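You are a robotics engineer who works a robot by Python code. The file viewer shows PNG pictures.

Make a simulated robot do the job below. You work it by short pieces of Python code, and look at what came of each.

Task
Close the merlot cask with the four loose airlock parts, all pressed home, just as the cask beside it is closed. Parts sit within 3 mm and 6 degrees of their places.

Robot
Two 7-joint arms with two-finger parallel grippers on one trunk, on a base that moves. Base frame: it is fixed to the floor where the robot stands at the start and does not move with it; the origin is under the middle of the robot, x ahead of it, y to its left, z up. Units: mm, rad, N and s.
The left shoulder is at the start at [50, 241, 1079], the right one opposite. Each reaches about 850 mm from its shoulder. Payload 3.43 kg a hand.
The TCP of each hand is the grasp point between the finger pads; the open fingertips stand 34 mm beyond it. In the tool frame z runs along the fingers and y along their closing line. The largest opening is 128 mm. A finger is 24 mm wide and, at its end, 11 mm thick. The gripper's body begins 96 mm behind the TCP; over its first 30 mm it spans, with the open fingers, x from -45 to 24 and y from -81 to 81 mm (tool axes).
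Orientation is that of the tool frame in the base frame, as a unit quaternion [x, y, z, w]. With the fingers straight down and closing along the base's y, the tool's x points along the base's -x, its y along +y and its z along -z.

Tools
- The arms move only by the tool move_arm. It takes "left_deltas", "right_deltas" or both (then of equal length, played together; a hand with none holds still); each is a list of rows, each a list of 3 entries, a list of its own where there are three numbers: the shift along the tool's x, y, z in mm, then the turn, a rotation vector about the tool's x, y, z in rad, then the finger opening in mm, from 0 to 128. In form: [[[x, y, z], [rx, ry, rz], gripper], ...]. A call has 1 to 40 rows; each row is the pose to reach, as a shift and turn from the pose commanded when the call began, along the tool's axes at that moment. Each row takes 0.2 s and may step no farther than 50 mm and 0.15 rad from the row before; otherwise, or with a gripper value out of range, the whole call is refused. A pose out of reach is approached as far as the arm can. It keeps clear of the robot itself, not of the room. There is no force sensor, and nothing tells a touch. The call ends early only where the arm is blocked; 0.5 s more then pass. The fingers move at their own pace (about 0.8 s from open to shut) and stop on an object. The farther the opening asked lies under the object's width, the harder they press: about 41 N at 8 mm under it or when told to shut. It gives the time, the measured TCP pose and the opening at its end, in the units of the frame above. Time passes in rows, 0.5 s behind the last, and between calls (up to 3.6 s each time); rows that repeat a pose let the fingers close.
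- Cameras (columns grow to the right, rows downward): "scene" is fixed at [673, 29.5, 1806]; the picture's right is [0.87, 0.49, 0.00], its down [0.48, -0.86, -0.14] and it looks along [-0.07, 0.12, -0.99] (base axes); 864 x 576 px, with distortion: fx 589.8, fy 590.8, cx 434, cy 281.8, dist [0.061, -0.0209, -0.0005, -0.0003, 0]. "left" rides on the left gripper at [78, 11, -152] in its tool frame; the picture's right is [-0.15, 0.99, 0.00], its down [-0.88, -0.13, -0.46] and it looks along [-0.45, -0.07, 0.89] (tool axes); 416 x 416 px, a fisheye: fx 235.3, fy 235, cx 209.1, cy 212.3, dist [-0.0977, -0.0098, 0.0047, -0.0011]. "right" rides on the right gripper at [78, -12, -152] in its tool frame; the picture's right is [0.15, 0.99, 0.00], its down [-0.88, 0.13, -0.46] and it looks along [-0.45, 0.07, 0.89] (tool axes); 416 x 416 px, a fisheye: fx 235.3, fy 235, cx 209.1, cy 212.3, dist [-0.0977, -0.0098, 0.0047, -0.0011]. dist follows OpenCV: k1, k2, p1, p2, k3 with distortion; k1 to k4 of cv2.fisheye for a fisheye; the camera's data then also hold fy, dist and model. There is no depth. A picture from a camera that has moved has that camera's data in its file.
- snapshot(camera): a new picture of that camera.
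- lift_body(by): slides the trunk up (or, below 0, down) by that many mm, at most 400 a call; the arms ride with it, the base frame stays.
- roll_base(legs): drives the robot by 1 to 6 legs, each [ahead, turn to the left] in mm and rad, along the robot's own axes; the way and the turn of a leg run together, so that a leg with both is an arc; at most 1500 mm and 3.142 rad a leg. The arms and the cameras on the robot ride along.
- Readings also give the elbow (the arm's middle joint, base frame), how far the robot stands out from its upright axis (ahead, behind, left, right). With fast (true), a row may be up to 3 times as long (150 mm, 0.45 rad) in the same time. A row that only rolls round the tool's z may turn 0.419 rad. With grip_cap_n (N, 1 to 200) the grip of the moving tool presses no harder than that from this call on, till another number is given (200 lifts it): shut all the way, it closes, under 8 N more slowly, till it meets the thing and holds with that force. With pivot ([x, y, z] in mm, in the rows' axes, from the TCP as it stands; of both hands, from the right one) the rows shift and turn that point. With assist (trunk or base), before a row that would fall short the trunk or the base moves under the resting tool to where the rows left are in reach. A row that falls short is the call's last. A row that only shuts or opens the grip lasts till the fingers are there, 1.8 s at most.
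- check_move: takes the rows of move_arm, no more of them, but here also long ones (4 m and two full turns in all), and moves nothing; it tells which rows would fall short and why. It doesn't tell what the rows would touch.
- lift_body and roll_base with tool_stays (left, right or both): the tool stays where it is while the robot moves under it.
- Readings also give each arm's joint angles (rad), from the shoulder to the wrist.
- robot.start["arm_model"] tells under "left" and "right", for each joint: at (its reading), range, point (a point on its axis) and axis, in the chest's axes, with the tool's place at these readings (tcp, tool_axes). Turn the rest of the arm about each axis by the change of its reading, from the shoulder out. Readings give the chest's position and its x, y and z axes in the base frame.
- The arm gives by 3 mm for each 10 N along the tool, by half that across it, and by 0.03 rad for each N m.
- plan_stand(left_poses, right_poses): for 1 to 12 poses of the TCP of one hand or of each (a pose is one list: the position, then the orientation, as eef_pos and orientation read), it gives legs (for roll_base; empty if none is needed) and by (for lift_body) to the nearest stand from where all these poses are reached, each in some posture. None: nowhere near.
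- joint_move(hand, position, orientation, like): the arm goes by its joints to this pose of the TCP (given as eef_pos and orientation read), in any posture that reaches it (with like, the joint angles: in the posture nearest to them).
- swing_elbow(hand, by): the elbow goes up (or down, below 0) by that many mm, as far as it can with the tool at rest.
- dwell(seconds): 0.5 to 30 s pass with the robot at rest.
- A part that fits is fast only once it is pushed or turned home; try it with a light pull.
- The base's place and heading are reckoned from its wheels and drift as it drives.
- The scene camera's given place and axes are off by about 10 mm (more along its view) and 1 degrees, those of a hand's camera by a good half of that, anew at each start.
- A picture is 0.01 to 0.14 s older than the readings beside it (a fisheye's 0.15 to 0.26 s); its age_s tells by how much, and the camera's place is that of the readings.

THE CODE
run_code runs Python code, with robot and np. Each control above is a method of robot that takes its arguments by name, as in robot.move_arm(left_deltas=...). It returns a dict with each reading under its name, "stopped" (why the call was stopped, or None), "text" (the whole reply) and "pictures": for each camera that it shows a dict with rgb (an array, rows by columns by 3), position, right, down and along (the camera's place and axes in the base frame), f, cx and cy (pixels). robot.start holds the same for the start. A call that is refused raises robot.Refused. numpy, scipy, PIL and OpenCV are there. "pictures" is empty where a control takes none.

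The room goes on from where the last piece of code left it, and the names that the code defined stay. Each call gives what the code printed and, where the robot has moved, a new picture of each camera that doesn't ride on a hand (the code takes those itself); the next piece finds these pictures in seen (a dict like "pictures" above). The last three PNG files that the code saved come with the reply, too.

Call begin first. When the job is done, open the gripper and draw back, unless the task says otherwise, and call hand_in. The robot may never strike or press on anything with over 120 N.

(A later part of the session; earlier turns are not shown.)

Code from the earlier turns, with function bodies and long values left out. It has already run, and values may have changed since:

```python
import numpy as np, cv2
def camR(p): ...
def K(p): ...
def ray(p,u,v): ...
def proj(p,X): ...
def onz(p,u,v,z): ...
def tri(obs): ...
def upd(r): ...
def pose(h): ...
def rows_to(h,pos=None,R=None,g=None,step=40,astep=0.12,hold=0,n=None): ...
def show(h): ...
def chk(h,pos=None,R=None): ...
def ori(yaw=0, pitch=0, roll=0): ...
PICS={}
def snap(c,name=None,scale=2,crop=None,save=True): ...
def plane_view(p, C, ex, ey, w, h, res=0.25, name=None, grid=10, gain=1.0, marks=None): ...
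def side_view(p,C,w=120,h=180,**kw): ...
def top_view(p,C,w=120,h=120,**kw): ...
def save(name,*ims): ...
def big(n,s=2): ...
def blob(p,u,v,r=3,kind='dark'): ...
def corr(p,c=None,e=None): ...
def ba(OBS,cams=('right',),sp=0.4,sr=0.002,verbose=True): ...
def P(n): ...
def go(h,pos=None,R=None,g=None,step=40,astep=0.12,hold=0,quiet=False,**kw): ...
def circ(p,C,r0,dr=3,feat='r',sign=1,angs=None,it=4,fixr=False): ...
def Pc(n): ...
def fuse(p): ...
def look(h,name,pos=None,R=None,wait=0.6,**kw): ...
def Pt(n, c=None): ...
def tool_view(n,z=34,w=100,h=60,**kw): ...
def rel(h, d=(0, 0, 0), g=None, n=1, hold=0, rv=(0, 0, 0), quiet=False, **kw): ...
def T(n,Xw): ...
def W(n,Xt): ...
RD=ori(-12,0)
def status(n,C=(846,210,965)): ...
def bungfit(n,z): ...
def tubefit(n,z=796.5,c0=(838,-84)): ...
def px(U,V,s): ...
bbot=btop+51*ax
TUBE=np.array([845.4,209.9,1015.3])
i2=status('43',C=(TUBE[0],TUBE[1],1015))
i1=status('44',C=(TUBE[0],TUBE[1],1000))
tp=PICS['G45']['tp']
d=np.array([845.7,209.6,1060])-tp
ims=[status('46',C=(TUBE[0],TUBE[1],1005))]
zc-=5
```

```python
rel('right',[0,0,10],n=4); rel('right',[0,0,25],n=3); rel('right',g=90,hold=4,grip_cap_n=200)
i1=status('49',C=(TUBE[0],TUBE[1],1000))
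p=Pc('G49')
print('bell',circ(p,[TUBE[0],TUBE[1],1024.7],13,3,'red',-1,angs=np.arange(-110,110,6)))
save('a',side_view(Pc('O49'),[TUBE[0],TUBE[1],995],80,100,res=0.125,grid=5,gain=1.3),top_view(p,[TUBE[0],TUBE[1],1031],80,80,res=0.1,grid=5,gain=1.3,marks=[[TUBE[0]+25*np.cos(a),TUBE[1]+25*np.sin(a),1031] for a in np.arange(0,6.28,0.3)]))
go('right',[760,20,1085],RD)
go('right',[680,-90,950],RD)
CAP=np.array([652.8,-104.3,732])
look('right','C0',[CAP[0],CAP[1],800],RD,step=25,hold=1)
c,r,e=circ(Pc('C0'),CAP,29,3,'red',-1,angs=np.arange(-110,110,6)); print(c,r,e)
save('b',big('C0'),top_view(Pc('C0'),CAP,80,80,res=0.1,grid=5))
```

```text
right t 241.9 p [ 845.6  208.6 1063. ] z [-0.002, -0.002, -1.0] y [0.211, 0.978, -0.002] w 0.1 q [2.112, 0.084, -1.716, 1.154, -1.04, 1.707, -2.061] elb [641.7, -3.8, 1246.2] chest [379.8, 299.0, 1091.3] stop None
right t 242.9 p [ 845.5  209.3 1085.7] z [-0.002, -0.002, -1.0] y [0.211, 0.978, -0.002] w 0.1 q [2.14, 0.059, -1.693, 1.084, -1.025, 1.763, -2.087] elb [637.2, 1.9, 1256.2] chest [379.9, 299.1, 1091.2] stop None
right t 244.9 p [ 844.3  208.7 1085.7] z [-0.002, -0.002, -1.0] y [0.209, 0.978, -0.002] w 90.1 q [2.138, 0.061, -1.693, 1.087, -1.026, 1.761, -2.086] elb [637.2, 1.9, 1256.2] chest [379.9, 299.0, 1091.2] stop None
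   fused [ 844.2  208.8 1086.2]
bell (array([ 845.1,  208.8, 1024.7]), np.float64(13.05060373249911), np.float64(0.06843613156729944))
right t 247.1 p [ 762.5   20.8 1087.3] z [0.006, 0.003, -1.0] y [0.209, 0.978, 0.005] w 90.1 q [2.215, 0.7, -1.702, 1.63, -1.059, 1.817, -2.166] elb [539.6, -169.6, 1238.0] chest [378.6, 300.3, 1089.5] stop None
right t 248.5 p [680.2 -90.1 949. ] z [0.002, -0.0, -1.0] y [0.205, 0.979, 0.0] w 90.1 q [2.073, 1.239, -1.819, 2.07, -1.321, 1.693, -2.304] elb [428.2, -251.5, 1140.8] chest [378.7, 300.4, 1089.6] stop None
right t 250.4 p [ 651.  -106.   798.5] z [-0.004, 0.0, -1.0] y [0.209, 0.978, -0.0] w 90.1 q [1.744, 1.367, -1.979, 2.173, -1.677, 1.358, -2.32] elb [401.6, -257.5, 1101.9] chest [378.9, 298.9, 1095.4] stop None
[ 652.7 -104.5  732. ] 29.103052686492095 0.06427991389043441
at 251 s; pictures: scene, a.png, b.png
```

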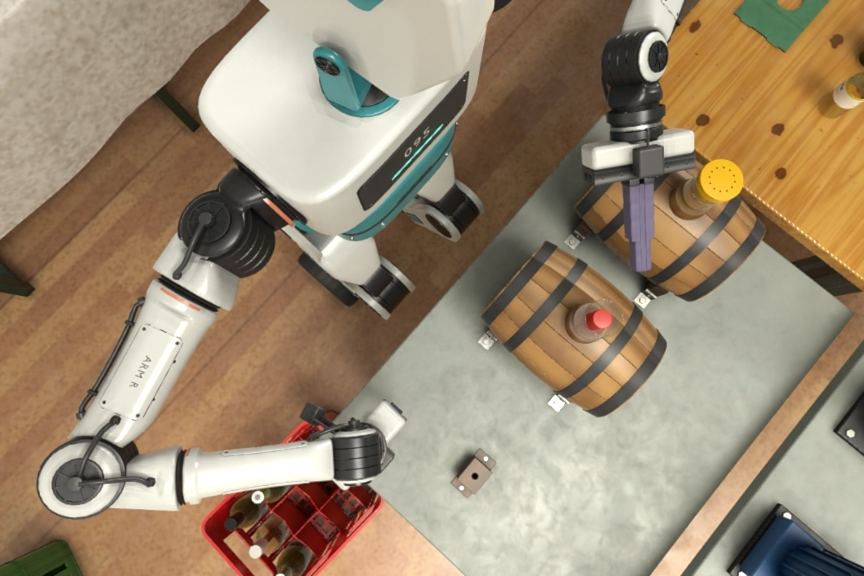

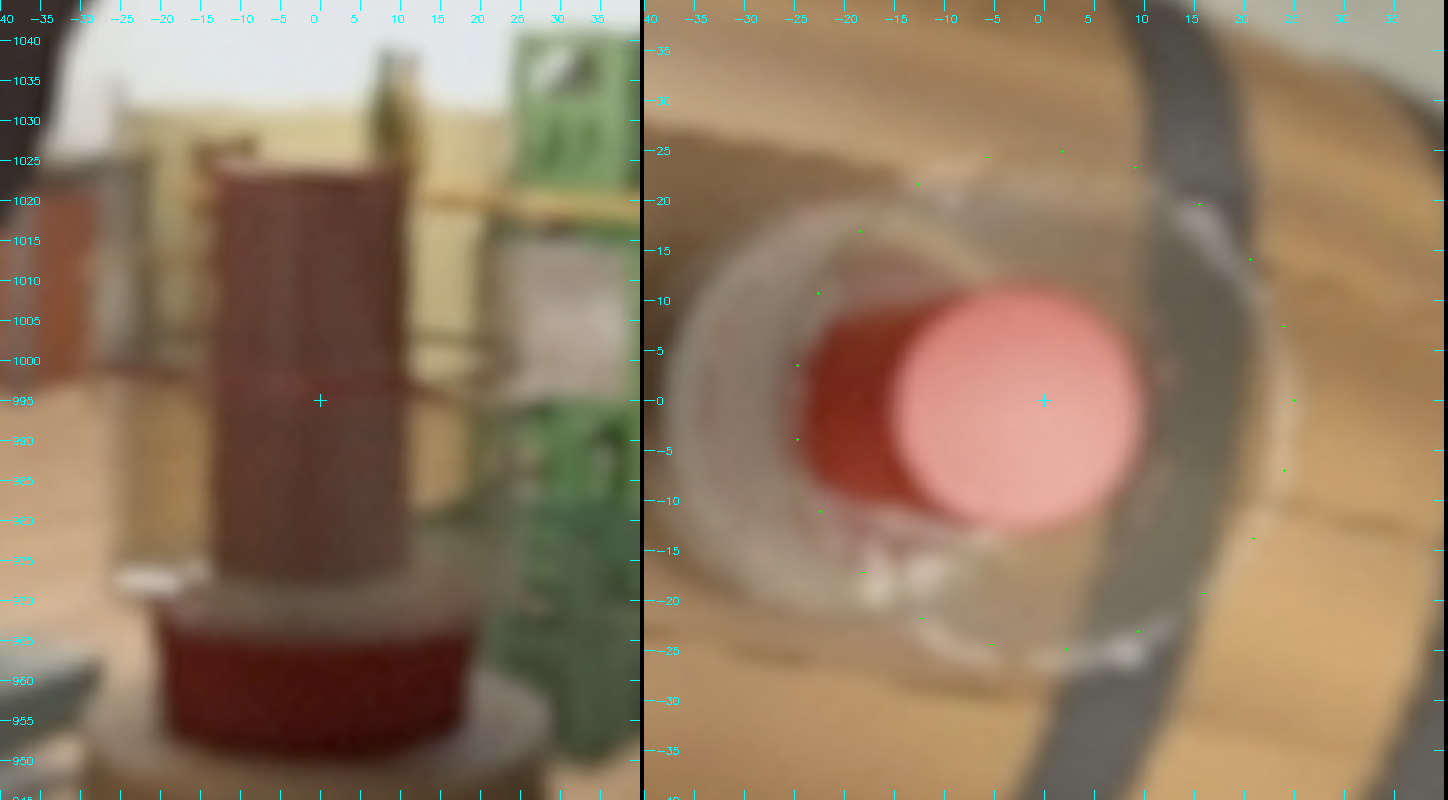

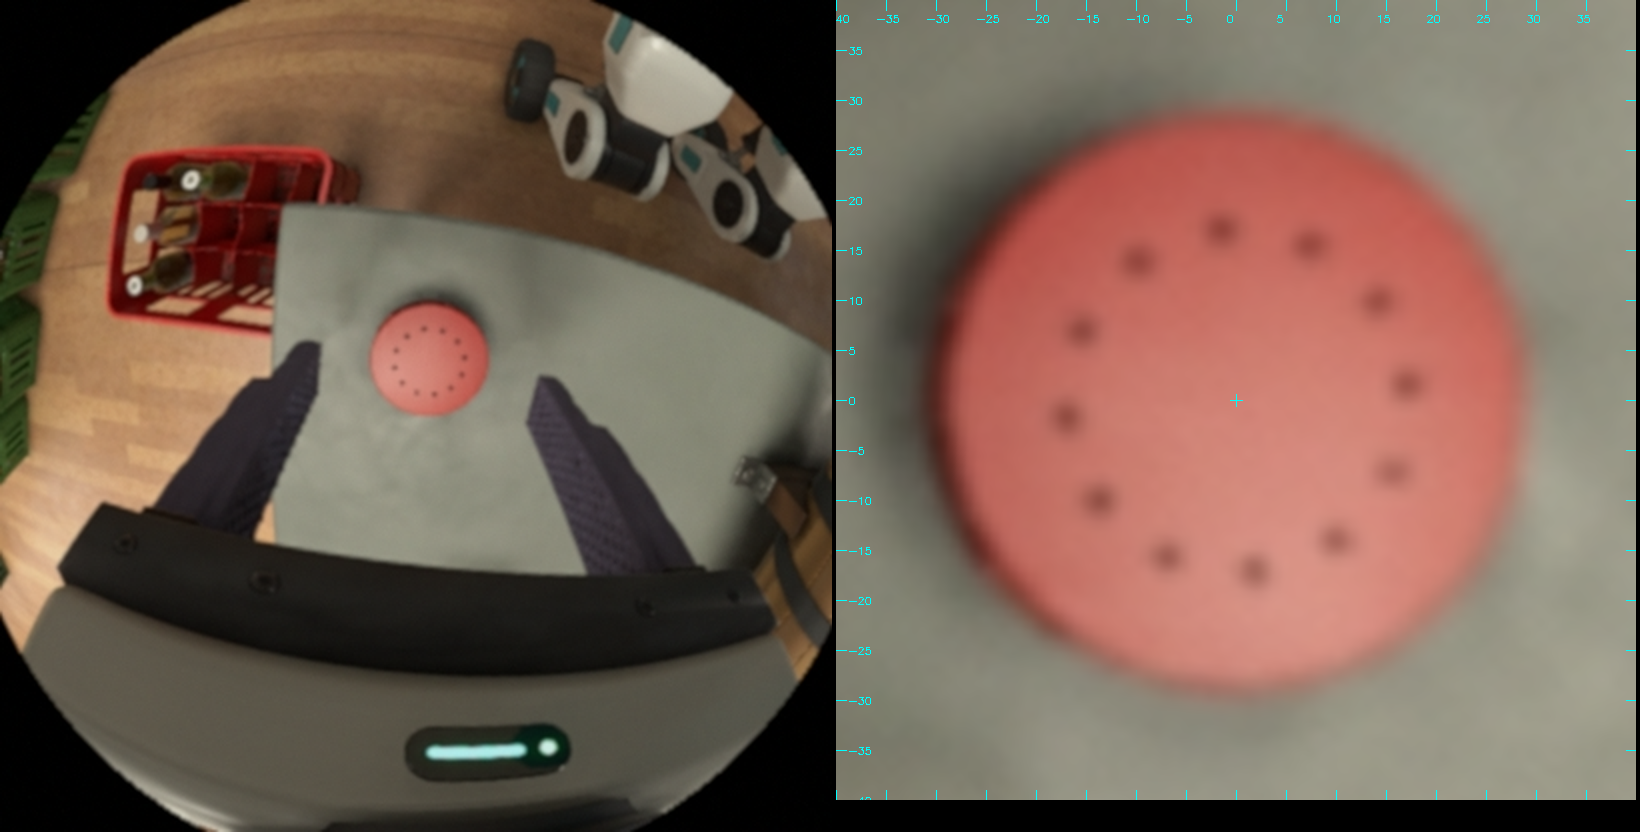

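```python
look('right','C1',[652.8,-104.4,768],RD,step=12,hold=1,g=80)
c,r,e=circ(Pc('C1'),CAP,29,3,'red',-1,angs=np.arange(-110,110,6)); print(c,r,T('C1',c),PICS['C1']['tp'])
d=c-PICS['C1']['tp']; d[2]=755.7-PICS['C1']['tp'][2]
rel('right',d,n=3,hold=1)
look('right','C2')
c,r,e=circ(Pc('C2'),CAP,29,3,'red',-1,angs=np.arange(-110,110,6)); print(c,r,T('C2',c),PICS['C2']['tp'])
save('a',tool_view('C2',z=23.5,w=110,h=90,res=0.125,grid=5,gain=1.3))
```

```text
right t 252.1 p [ 651.5 -103.2  767.5] z [-0.004, 0.0, -1.0] y [0.209, 0.978, -0.0] w 79.9 q [1.67, 1.335, -2.007, 2.145, -1.74, 1.278, -2.299] elb [410.8, -257.1, 1098.2] chest [378.8, 298.9, 1095.4] stop None
[ 650.5 -104.2  732. ] 28.8968204527899 [-0.4 -1.3 36.1] [ 650.6 -102.9  768.1]
right t 253.7 p [ 653.7 -105.1  755.8] z [-0.004, 0.0, -1.0] y [0.209, 0.978, -0.0] w 79.9 q [1.641, 1.323, -2.018, 2.129, -1.763, 1.246, -2.295] elb [415.6, -253.4, 1093.4] chest [378.9, 298.8, 1095.4] stop None
[ 652.3 -105.4  732. ] 28.86982285955775 [ 0.3 -0.6 24.3] [ 652.8 -104.9  756.3]
at 254 s; pictures: scene, a.png
```

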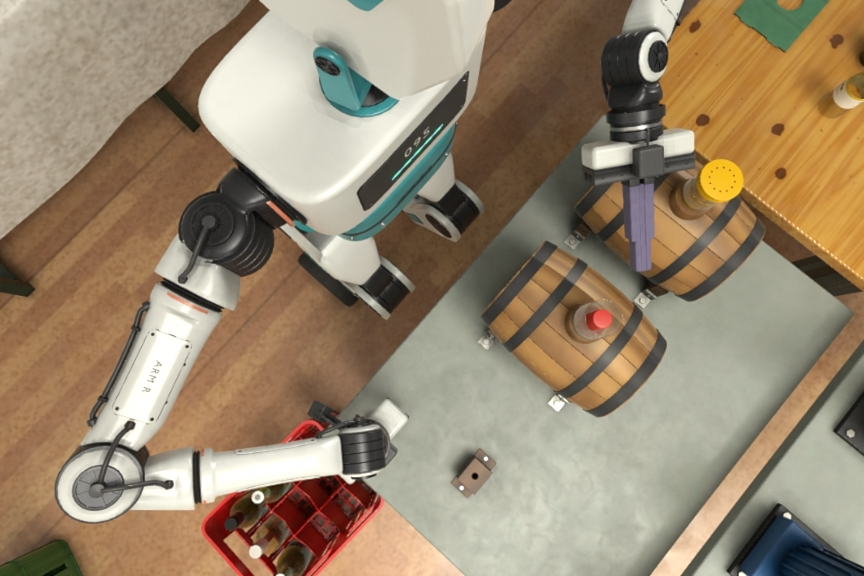

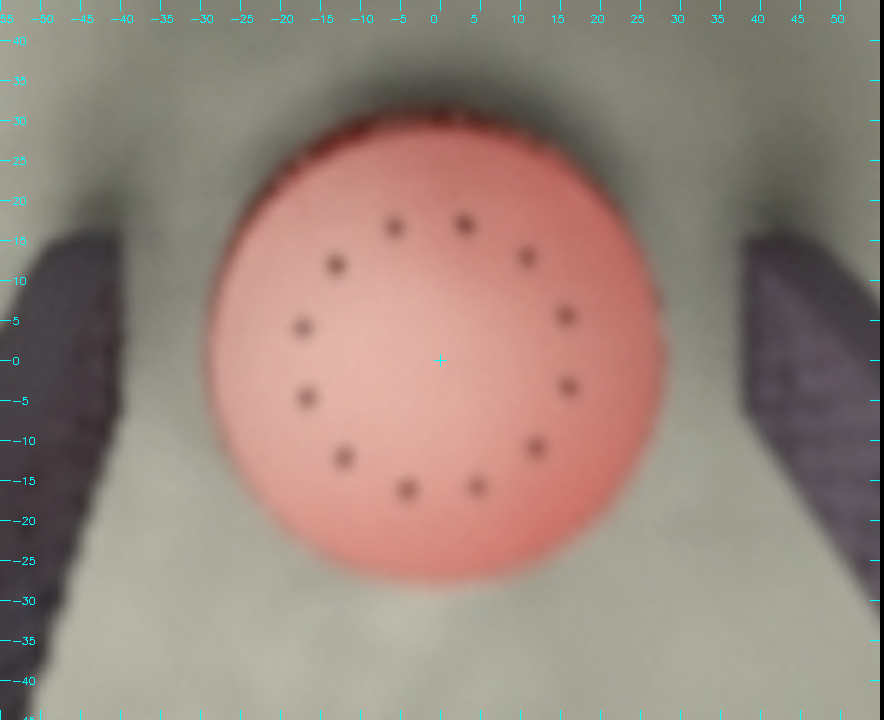

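```python
rel('right',[0,0,-1.5],g=65,hold=2)
rel('right',g=40,hold=7,grip_cap_n=25)
look('right','C3')
rel('right',[0,0,50],n=5,hold=1)
look('right','C4')
def capfit(n,z=23.5):
    p=Pt(n); pts=[]
    c,r,e=circ(p,[0,0,z],29,3,'red',-1,angs=np.r_[120:240:5,-60:60:5])
    im=plane_view(p,[0,0,z],[1,0,0],[0,1,0],60,60,res=0.25,grid=0)[...,0].astype(np.float32)
    f=cv2.GaussianBlur(im,(0,0),10)-cv2.GaussianBlur(im,(0,0),2.5)
    yy,xx=np.mgrid[:240,:240]; f[np.abs(np.hypot(xx-120,yy-120)*0.25-17)>4]=0
    for i in range(12):
        y,x=np.unravel_index(f.argmax(),f.shape); m=np.hypot(xx-x,yy-y)<7; w=np.clip(f-0.5*f[y,x],0,None)*m
        pts.append([((w*xx).sum()/w.sum()-120)*0.25,-((w*yy).sum()/w.sum()-120)*0.25]); f[np.hypot(xx-x,yy-y)<20]=0
    pts=np.array(pts); m=pts.mean(0); cov=np.cov((pts-m).T,bias=True)
    print(n,'ring',m.round(2).tolist(),'rx,ry',np.sqrt(2*np.diag(cov)).round(2).tolist(),'rim',c,round(r,2))
    return m
for n in ('C2','C3','C4'): capfit(n)
save('a',tool_view('C3',z=23.5,w=110,h=90,res=0.125,grid=5,gain=1.3),tool_view('C4',z=23.5,w=110,h=90,res=0.125,grid=5,gain=1.3))
```

```text
right t 255.0 p [ 652.1 -102.9  754.4] z [-0.004, 0.0, -1.0] y [0.209, 0.978, -0.0] w 64.6 q [1.639, 1.323, -2.019, 2.128, -1.765, 1.243, -2.295] elb [416.1, -256.5, 1092.6] chest [378.9, 298.8, 1095.4] stop None
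right t 257.2 p [ 652.1 -102.9  754.3] z [-0.004, 0.0, -1.0] y [0.209, 0.978, -0.0] w 56.5 q [1.639, 1.323, -2.019, 2.128, -1.765, 1.243, -2.295] elb [416.1, -256.5, 1092.6] chest [378.9, 298.8, 1095.4] stop None
right t 259.2 p [ 652.4 -105.   805.3] z [-0.002, -0.002, -1.0] y [0.209, 0.978, -0.002] w 56.5 q [1.724, 1.368, -1.932, 2.176, -1.667, 1.382, -2.318] elb [400.6, -257.7, 1099.8] chest [378.9, 298.9, 1095.4] stop None
C2 ring [0.39, -0.53] rx,ry [16.96, 16.97] rim [ 1.  -0.7 23.5] 29.11
C3 ring [-0.25, -0.21] rx,ry [17.12, 17.11] rim [ 0.6 -0.5 23.5] 29.48
C4 ring [-0.25, -0.2] rx,ry [17.11, 17.11] rim [ 0.4 -0.5 23.5] 29.34
at 260 s; pictures: scene, a.png
```

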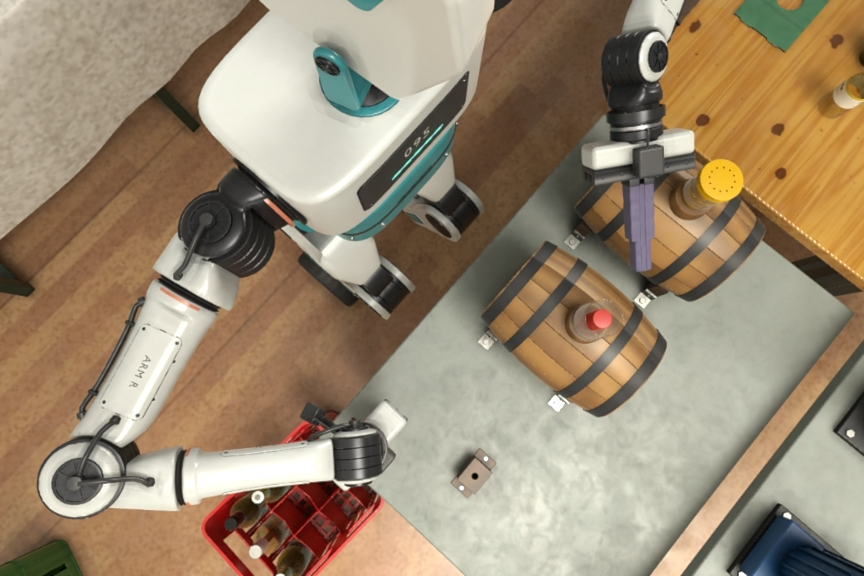

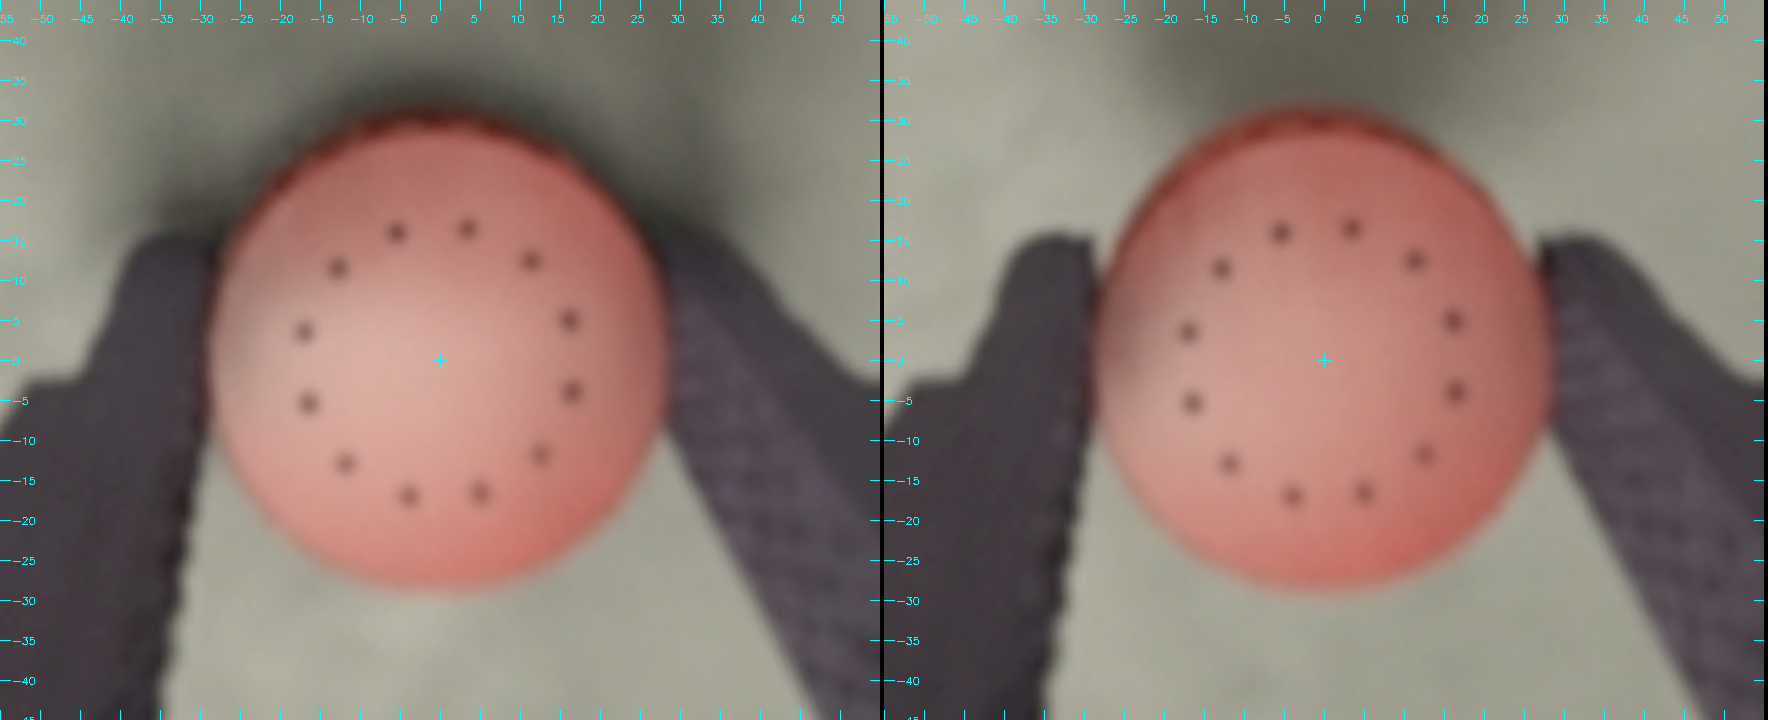

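```python
go('right',[720,-50,900],RD,step=25)
go('right',[770,20,1095],RD,step=25)
go('right',[845.2,209.4,1095],RD,step=25,hold=1)
look('right','G50',[845.2,209.4,1080],RD,step=8,hold=1)
im=status('50',C=(TUBE[0],TUBE[1],1030)); capfit('G50')
print(W('G50',[-.1,-.2,36.5]))
save('a',side_view(Pc('O50'),[TUBE[0],TUBE[1],1015],90,120,res=0.14,grid=5,gain=1.2),top_view(Pc('G50'),[TUBE[0],TUBE[1],1031],100,100,res=0.125,grid=5,gain=1.3))
```

```text
right t 261.6 p [718.9 -49.1 899.9] z [0.006, 0.003, -1.0] y [0.209, 0.978, 0.005] w 56.5 q [1.915, 1.075, -1.831, 2.032, -1.408, 1.534, -2.196] elb [483.7, -237.0, 1138.1] chest [379.2, 299.2, 1090.4] stop None
right t 263.8 p [ 771.7   21.9 1092.8] z [-0.002, -0.002, -1.0] y [0.207, 0.978, -0.002] w 56.5 q [2.196, 0.661, -1.676, 1.566, -1.072, 1.854, -2.18] elb [550.8, -158.9, 1238.9] chest [378.5, 299.8, 1090.7] stop None
right t 266.1 p [ 842.2  208.6 1094.1] z [-0.002, 0.0, -1.0] y [0.209, 0.978, -0.0] w 56.5 q [2.135, 0.059, -1.655, 1.072, -1.045, 1.798, -2.08] elb [642.9, -0.7, 1253.6] chest [378.4, 299.7, 1091.1] stop None
right t 266.8 p [ 847.5  209.7 1080.9] z [-0.002, -0.002, -1.0] y [0.207, 0.978, -0.002] w 56.5 q [2.112, 0.061, -1.663, 1.087, -1.061, 1.773, -2.077] elb [644.2, -0.6, 1247.9] chest [378.6, 299.9, 1091.1] stop None
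   fused [ 847.2  209.9 1081.4]
G50 ring [-0.26, -0.21] rx,ry [17.12, 17.12] rim [ 0.5 -0.4 23.5] 29.99
[ 847.1  209.7 1044.9]
at 268 s; pictures: scene, a.png
```

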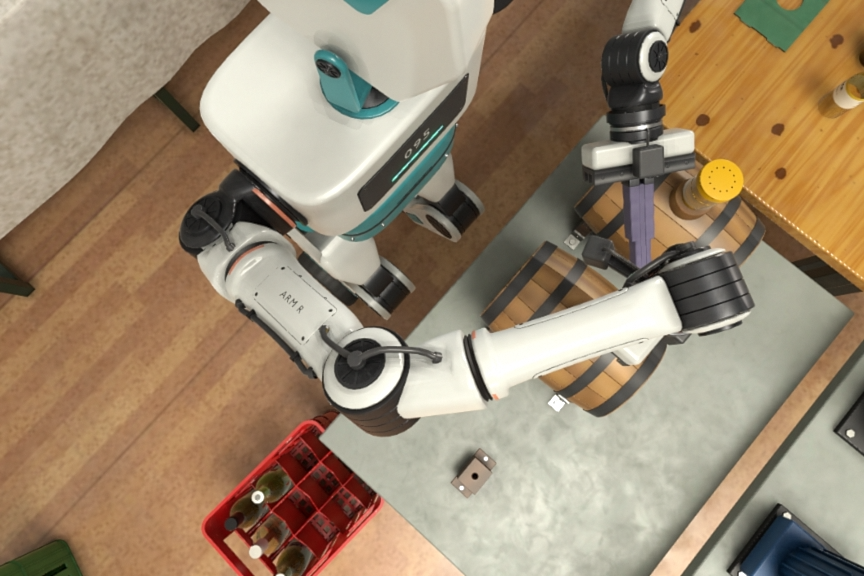

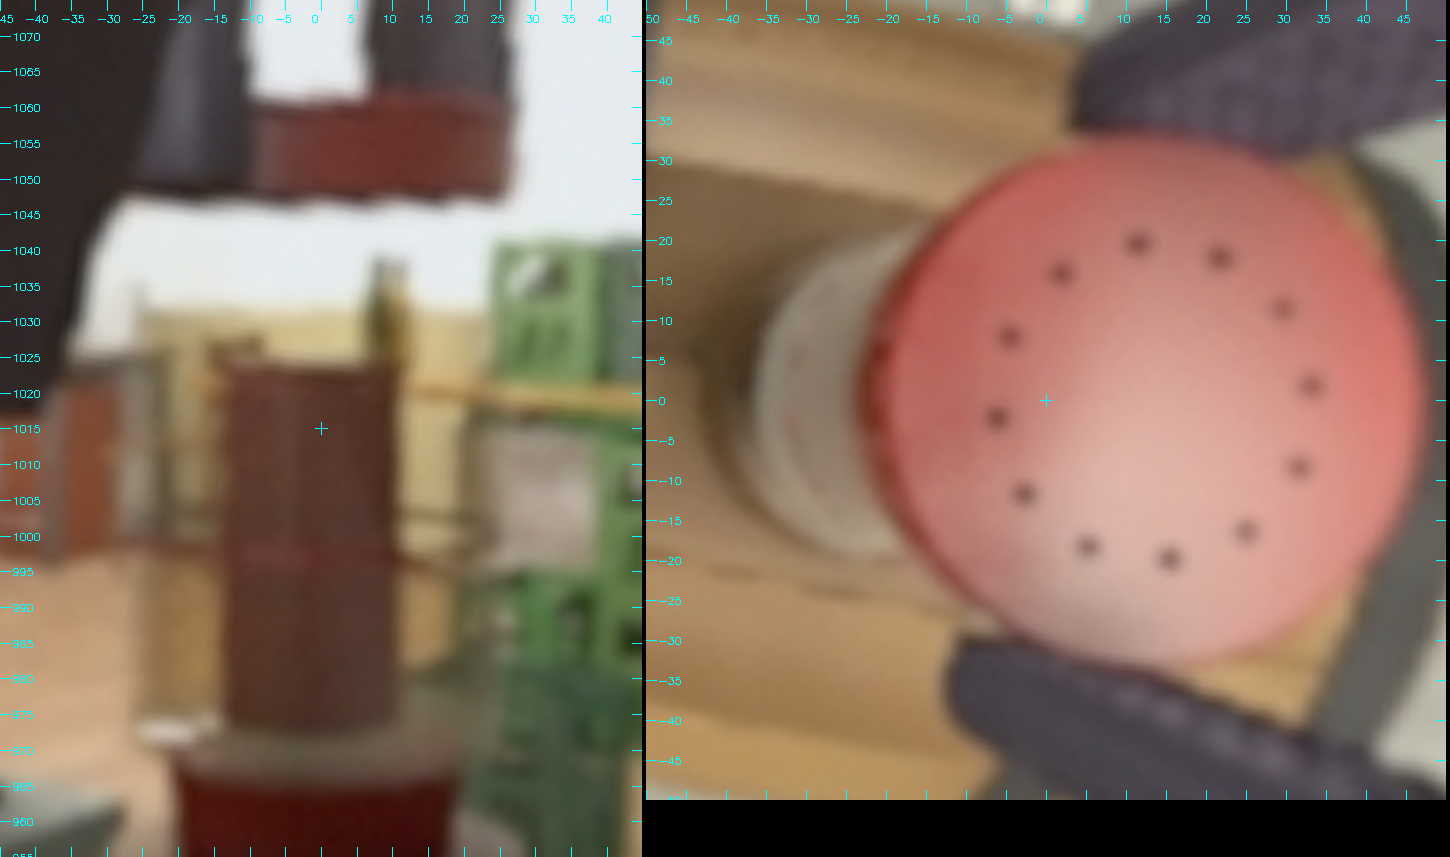

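```python
rel('right',[-1.2,-0.3,-11.5],n=4,hold=1)
status('51'); print(W('G51',[-.1,-.2,36.5]))
save('a',side_view(Pc('O51'),[TUBE[0],TUBE[1],1025],90,70,res=0.1,grid=5,gain=1.4),top_view(Pc('G51'),[TUBE[0],TUBE[1],972],100,100,res=0.125,grid=5,gain=1.3))
```

```text
right t 268.9 p [ 845.3  208.2 1070.4] z [-0.002, -0.002, -1.0] y [0.207, 0.978, -0.002] w 56.5 q [2.098, 0.079, -1.669, 1.129, -1.07, 1.749, -2.059] elb [645.2, -4.4, 1244.1] chest [378.5, 299.9, 1091.1] stop None
   fused [ 845.5  208.4 1071.5]
[ 845.4  208.1 1035. ]
at 269 s; pictures: scene, a.png
```

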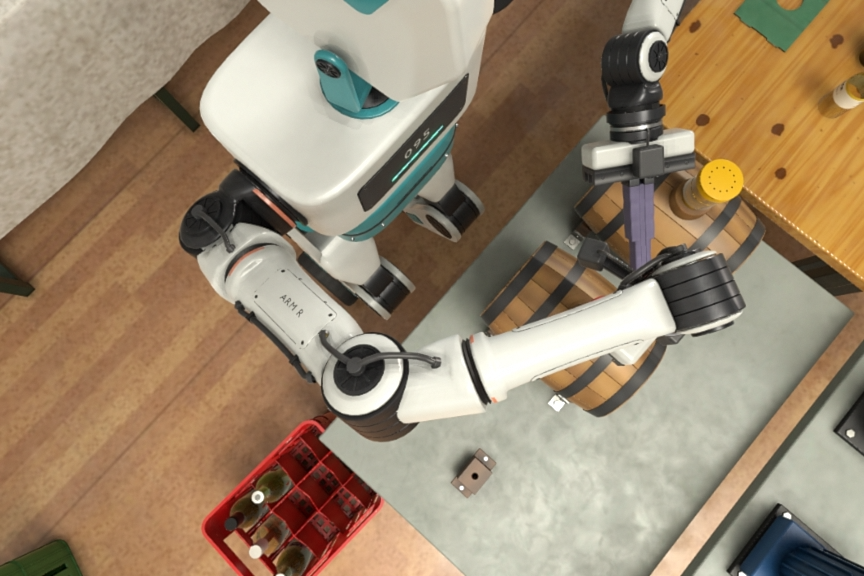

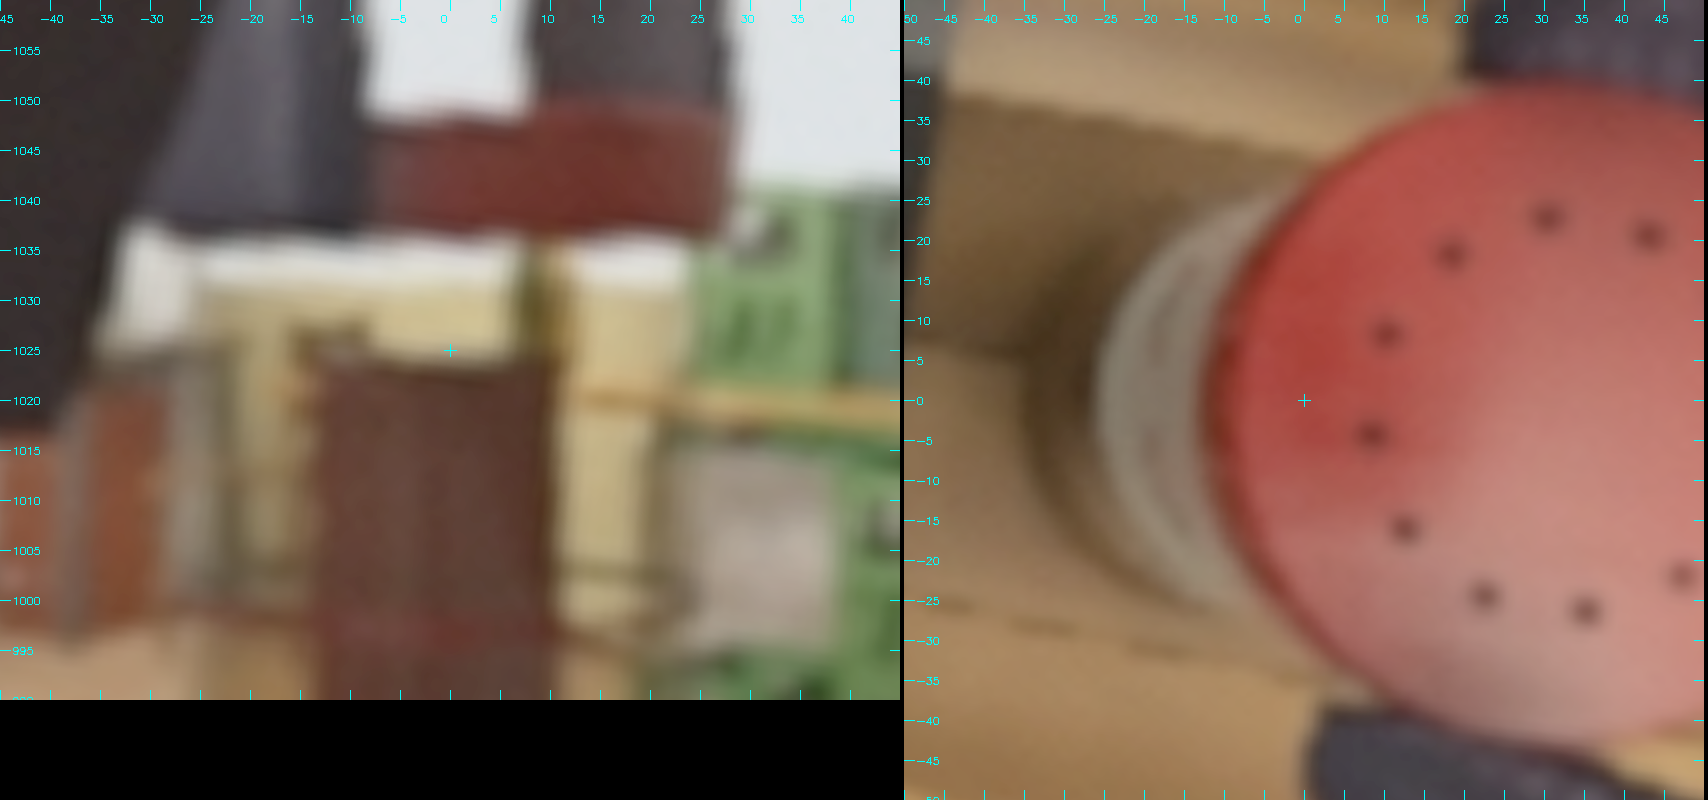

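```python
print(circ(Pc('G51'),[TUBE[0],TUBE[1],972],26,2.5,'b',-1,angs=np.arange(125,236,4),fixr=True))
def sv(n): return side_view(Pc('O'+n),[TUBE[0],TUBE[1],1020],84,70,res=0.15,grid=5,gain=1.4)
zc=1070.7; ims=[]
for i,d in enumerate(([0,1.1,-5],[0,0,-4],[0,0,-4])):
    rel('right',d,n=3,hold=1); zc+=d[2]; n='5%d'%(i+2); print('cmd z',zc); status(n); ims.append(sv(n)); capfit('G'+n)
    if PICS['G'+n]['tp'][2]-zc>3.5: break
save('a',*ims)
```

```text
(array([845.5, 209.5, 972. ]), 26, np.float64(0.08505006052173769))
right t 270.4 p [ 845.9  209.4 1065. ] z [-0.002, -0.002, -1.0] y [0.207, 0.978, -0.002] w 56.5 q [2.089, 0.08, -1.67, 1.14, -1.075, 1.738, -2.054] elb [645.7, -5.4, 1240.8] chest [378.5, 299.9, 1091.1] stop None
cmd z 1065.7
   fused [ 845.6  209.6 1064.7]
G52 ring [-0.26, -0.21] rx,ry [17.11, 17.13] rim [ 0.5 -0.5 23.5] 29.68
right t 271.7 p [ 845.3  209.3 1061.4] z [-0.002, -0.002, -1.0] y [0.207, 0.978, -0.002] w 56.5 q [2.084, 0.084, -1.674, 1.152, -1.079, 1.73, -2.049] elb [646.1, -8.0, 1242.5] chest [378.5, 299.9, 1091.1] stop None
cmd z 1061.7
   fused [ 845.7  209.1 1061. ]
G53 ring [-0.26, -0.21] rx,ry [17.13, 17.12] rim [ 0.5 -0.5 23.5] 29.44
right t 273.1 p [ 845.8  210.  1057.4] z [-0.004, -0.004, -1.0] y [0.207, 0.978, -0.004] w 56.5 q [2.077, 0.08, -1.676, 1.15, -1.08, 1.728, -2.049] elb [648.8, -5.2, 1240.9] chest [378.3, 299.8, 1091.2] stop None
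cmd z 1057.7
   fused [ 846.2  209.8 1057.6]
G54 ring [-0.25, -0.22] rx,ry [17.1, 17.13] rim [ 0.5 -0.5 23.5] 29.48
at 274 s; pictures: scene, a.png
```

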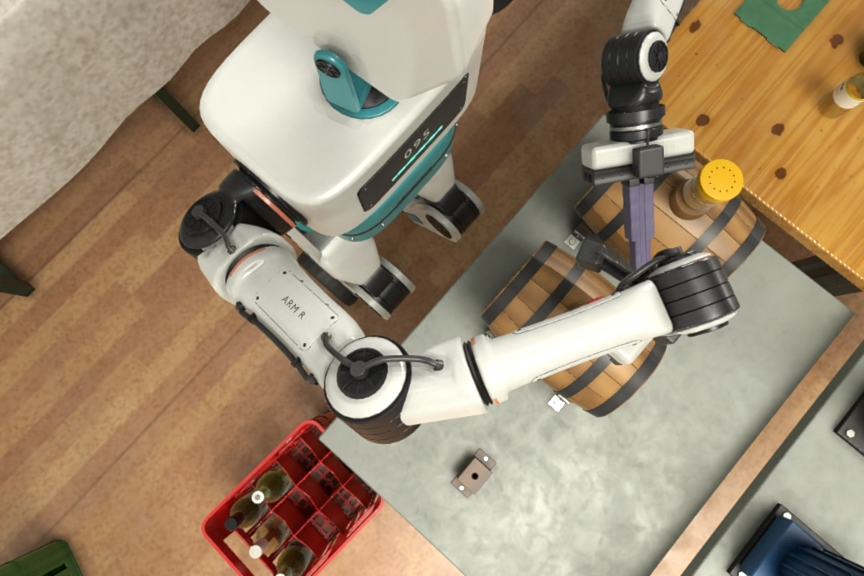

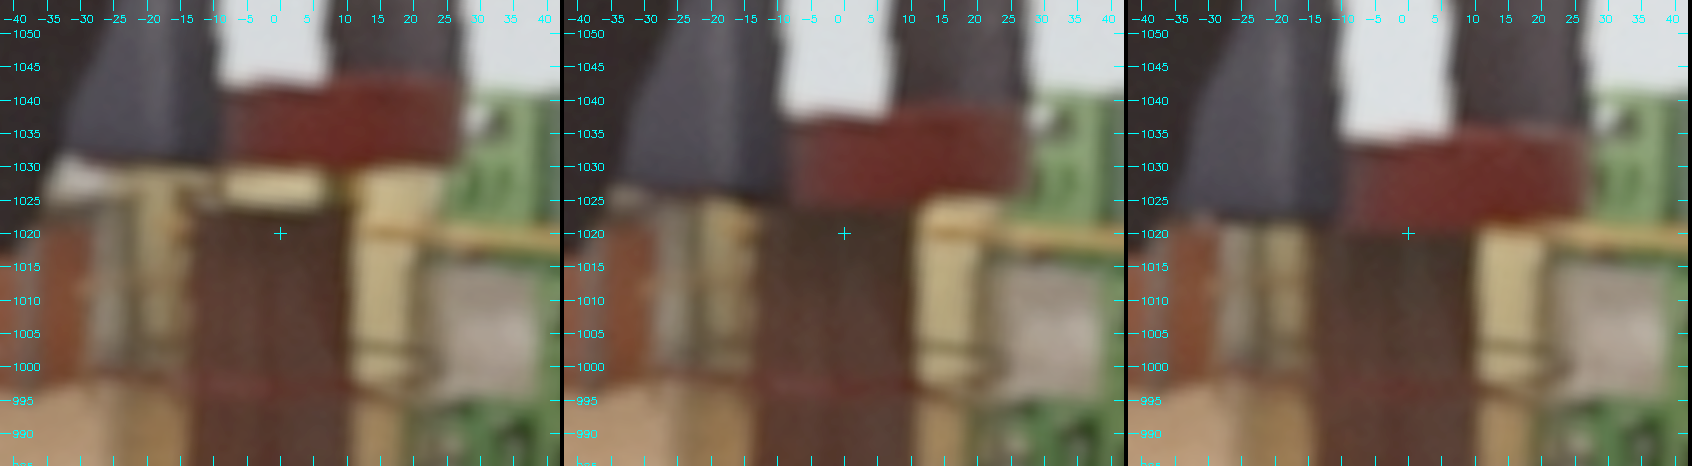

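```python
ims=[]
for i,d in enumerate(([0,0,-4],[0,0,-5])):
    rel('right',d,n=3,hold=2); zc+=d[2]; n='5%d'%(i+5); print('cmd z',zc); status(n); ims.append(sv(n)); capfit('G'+n)
save('a',*ims)
```

```text
right t 274.7 p [ 845.6  210.2 1057.1] z [0.0, 0.0, -1.0] y [0.211, 0.978, 0.0] w 56.5 q [2.075, 0.087, -1.674, 1.161, -1.082, 1.719, -2.044] elb [644.9, -10.5, 1240.0] chest [378.0, 300.0, 1091.2] stop None
cmd z 1053.7
   fused [ 845.3  210.5 1056.6]
G55 ring [-0.26, -0.22] rx,ry [17.09, 17.13] rim [ 0.6 -0.5 23.5] 29.52
right t 276.3 p [ 845.   208.6 1057.2] z [0.006, 0.001, -1.0] y [0.211, 0.978, 0.003] w 56.5 q [2.075, 0.089, -1.672, 1.166, -1.087, 1.716, -2.04] elb [650.1, -8.1, 1238.0] chest [377.5, 298.1, 1091.2] stop None
cmd z 1048.7
   fused [ 844.9  209.9 1058. ]
G56 ring [-0.27, -0.21] rx,ry [17.08, 17.13] rim [ 0.5 -0.4 23.5] 29.51
at 277 s; pictures: scene, a.png
```

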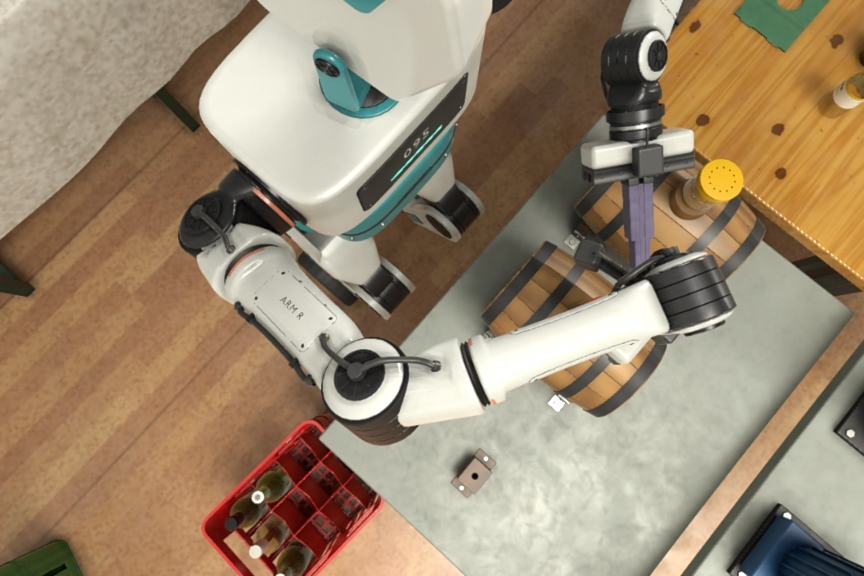

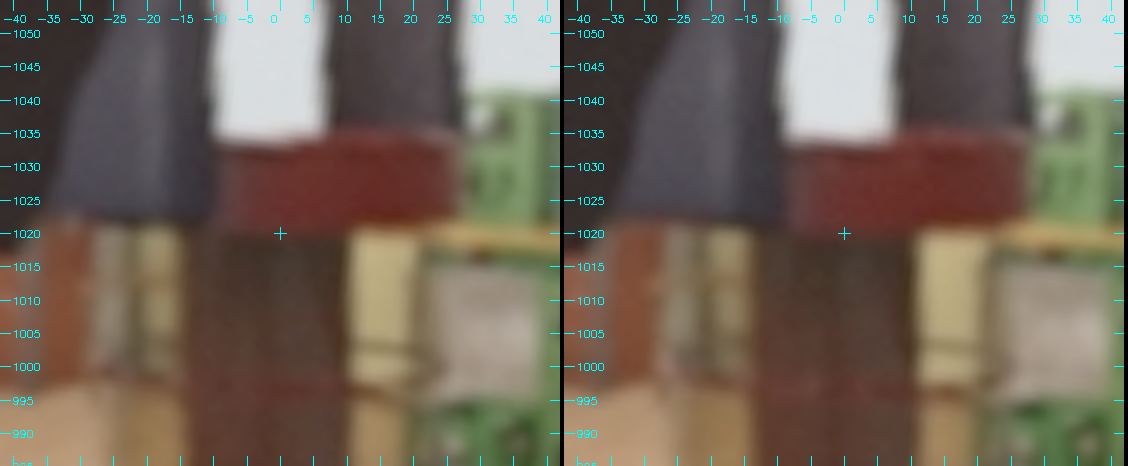

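```python
rel('right',[0,0,8],n=4,hold=2); zc+=8
rel('right',g=75,hold=3)
rel('right',[0,0,28],n=4)
rel('right',g=0,hold=8,grip_cap_n=200)
look('right','G57',[845.6,209.6,1074],RD,step=5,hold=1); tp=PICS['G57']['tp']; print(tp)
zc=tp[2]; ims=[]
for i,dz in enumerate((8,9)):
    rel('right',[0,0,-dz],n=5,hold=2); zc-=dz; n='5%d'%(i+8); print('cmd z',zc); status(n); ims.append(sv(n))
rel('right',[0,0,15],n=5); rel('right',[0,0,15],n=2); rel('right',g=80,hold=4)
status('60'); ims.append(sv('60'))
save('a',*ims)
```

```text
right t 278.1 p [ 845.1  208.6 1057.5] z [0.0, 0.002, -1.0] y [0.209, 0.978, 0.002] w 56.5 q [2.077, 0.087, -1.67, 1.161, -1.084, 1.723, -2.042] elb [644.7, -3.4, 1241.2] chest [379.0, 298.4, 1090.7] stop None
right t 279.5 p [ 845.2  209.9 1056. ] z [-0.002, 0.0, -1.0] y [0.201, 0.98, -0.0] w 74.7 q [2.075, 0.087, -1.67, 1.164, -1.086, 1.721, -2.049] elb [645.0, -9.2, 1239.3] chest [379.2, 298.4, 1090.7] stop None
right t 280.6 p [ 843.9  208.8 1084.6] z [-0.002, 0.0, -1.0] y [0.201, 0.98, -0.0] w 74.7 q [2.122, 0.063, -1.672, 1.093, -1.049, 1.768, -2.084] elb [641.4, 0.4, 1253.3] chest [378.9, 299.2, 1092.0] stop None
right t 283.4 p [ 843.8  208.9 1084.8] z [-0.002, 0.0, -1.0] y [0.205, 0.979, -0.0] w 0.1 q [2.122, 0.063, -1.672, 1.093, -1.049, 1.768, -2.08] elb [641.4, 0.4, 1253.3] chest [378.9, 299.1, 1092.0] stop None
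right t 284.4 p [ 846.4  210.3 1073.6] z [-0.002, -0.002, -1.0] y [0.205, 0.979, -0.002] w 0.1 q [2.105, 0.066, -1.677, 1.11, -1.059, 1.747, -2.073] elb [644.6, -1.1, 1248.1] chest [378.9, 299.1, 1092.0] stop None
[ 846.3  211.5 1073.9]
right t 286.5 p [ 846.7  212.3 1068.1] z [0.0, 0.0, -1.0] y [0.205, 0.979, 0.0] w 0.1 q [2.096, 0.072, -1.679, 1.122, -1.066, 1.737, -2.07] elb [642.5, -1.8, 1245.3] chest [378.5, 299.2, 1092.0] stop None
cmd z 1065.8958484755672
   fused [ 847.1  211.7 1068.7]
right t 288.5 p [ 846.5  210.9 1069.4] z [0.009, 0.005, -1.0] y [0.207, 0.978, 0.007] w 0.1 q [2.094, 0.077, -1.677, 1.133, -1.072, 1.728, -2.063] elb [642.6, -4.6, 1249.1] chest [377.3, 299.6, 1091.9] stop None
cmd z 1056.8958484755672
   fused [ 846.7  211.  1069. ]
right t 290.4 p [ 849.   211.2 1072. ] z [-0.002, -0.002, -1.0] y [0.205, 0.979, -0.002] w 0.1 q [2.098, 0.066, -1.674, 1.114, -1.068, 1.745, -2.068] elb [644.3, -0.5, 1245.4] chest [377.8, 299.4, 1091.2] stop None
right t 291.1 p [ 847.   210.8 1085.6] z [-0.002, 0.0, -1.0] y [0.205, 0.979, -0.0] w 0.1 q [2.119, 0.054, -1.66, 1.073, -1.058, 1.778, -2.082] elb [640.3, 4.5, 1252.4] chest [377.9, 299.5, 1091.3] stop None
right t 292.8 p [ 846.4  211.2 1086.6] z [-0.002, 0.0, -1.0] y [0.205, 0.979, -0.0] w 80.1 q [2.117, 0.054, -1.66, 1.077, -1.059, 1.777, -2.082] elb [641.2, 3.3, 1253.0] chest [377.9, 299.4, 1091.3] stop None
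   fused [ 846.4  211.6 1086.5]
at 293 s; pictures: scene, a.png
```

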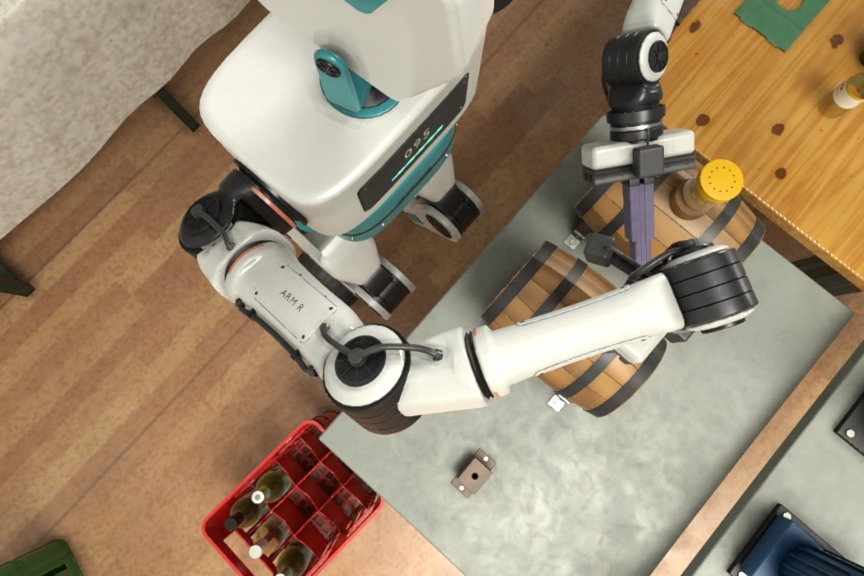

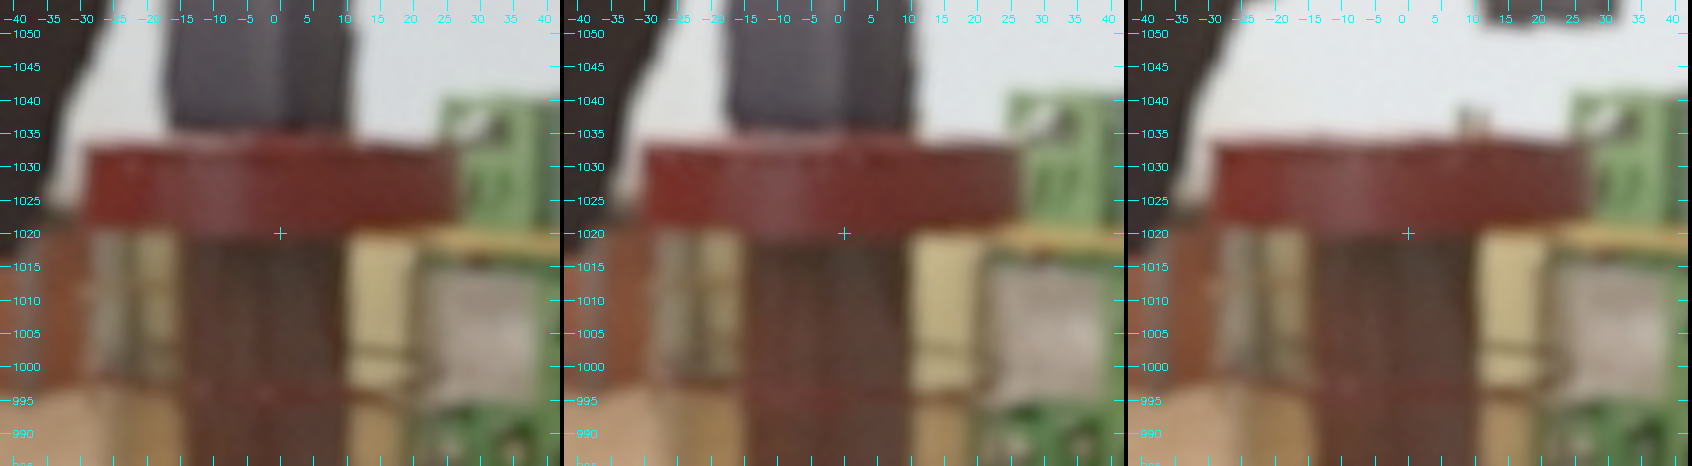

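```python
m=capfit('G60',z=PICS['G60']['tp'][2]-1034.7); print(W('G60',[m[0],m[1],PICS['G60']['tp'][2]-1034.7]))
look('right','G61',[845.5,209.6,1056],RD,step=8,hold=1); z=PICS['G61']['tp'][2]-1034.7; m=capfit('G61',z=z)
if np.hypot(*m)>0.9:
    rel('right',PICS['G61']['tR'].apply([m[0],m[1],0]),hold=3); look('right','G61'); m=capfit('G61',z=z)
rel('right',g=63,hold=2)
rel('right',g=45,hold=9,grip_cap_n=2)
status('62'); capfit('G62',z=z)
rel('right',[0,0,5],n=4,hold=3)
status('63'); capfit('G63',z=z+5)
save('a',sv('62'),sv('63'))
```

```text
G60 ring [1.18, -1.01] rx,ry [17.11, 17.06] rim [ 1.7 -1.4 51.8] 29.47
[ 845.   210.9 1034.7]
right t 294.8 p [ 846.3  210.1 1054.9] z [0.003, -0.006, -1.0] y [0.211, 0.977, -0.006] w 80.1 q [2.075, 0.086, -1.677, 1.168, -1.087, 1.716, -2.037] elb [648.5, -2.8, 1238.5] chest [377.9, 299.4, 1091.3] stop None
G61 ring [1.24, 0.0] rx,ry [16.96, 16.96] rim [ 2.  -0.4 20.3] 29.28
right t 296.2 p [ 845.7  211.  1056.5] z [0.003, -0.006, -1.0] y [0.211, 0.977, -0.006] w 80.1 q [2.077, 0.089, -1.677, 1.173, -1.087, 1.714, -2.033] elb [646.2, -7.4, 1237.2] chest [377.9, 299.4, 1091.3] stop None
G61 ring [0.56, 0.64] rx,ry [16.98, 16.92] rim [ 1.6  0.3 20.3] 29.51
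right t 298.0 p [ 845.7  211.1 1056.5] z [0.003, -0.006, -1.0] y [0.211, 0.977, -0.006] w 63.1 q [2.077, 0.089, -1.677, 1.173, -1.087, 1.716, -2.033] elb [646.2, -7.4, 1237.2] chest [377.9, 299.4, 1091.3] stop None
right t 301.0 p [ 845.7  211.2 1056.6] z [0.004, -0.004, -1.0] y [0.211, 0.978, -0.004] w 57.7 q [2.077, 0.089, -1.677, 1.173, -1.087, 1.714, -2.035] elb [646.2, -7.4, 1237.2] chest [377.9, 299.5, 1091.3] stop None
   fused [ 845.5  210.6 1056.2]
G62 ring [0.61, -0.32] rx,ry [16.95, 17.01] rim [ 1.6 -0.4 20.3] 29.45
right t 303.0 p [ 845.7  210.4 1060.7] z [0.004, -0.004, -1.0] y [0.211, 0.978, -0.004] w 57.7 q [2.082, 0.087, -1.672, 1.168, -1.086, 1.723, -2.035] elb [648.9, -7.2, 1242.6] chest [378.2, 299.5, 1091.3] stop None
   fused [ 845.6  209.9 1060.2]
G63 ring [0.09, -0.19] rx,ry [17.14, 17.07] rim [ 0.6 -0.3 25.3] 29.34
at 304 s; pictures: scene, a.png
```

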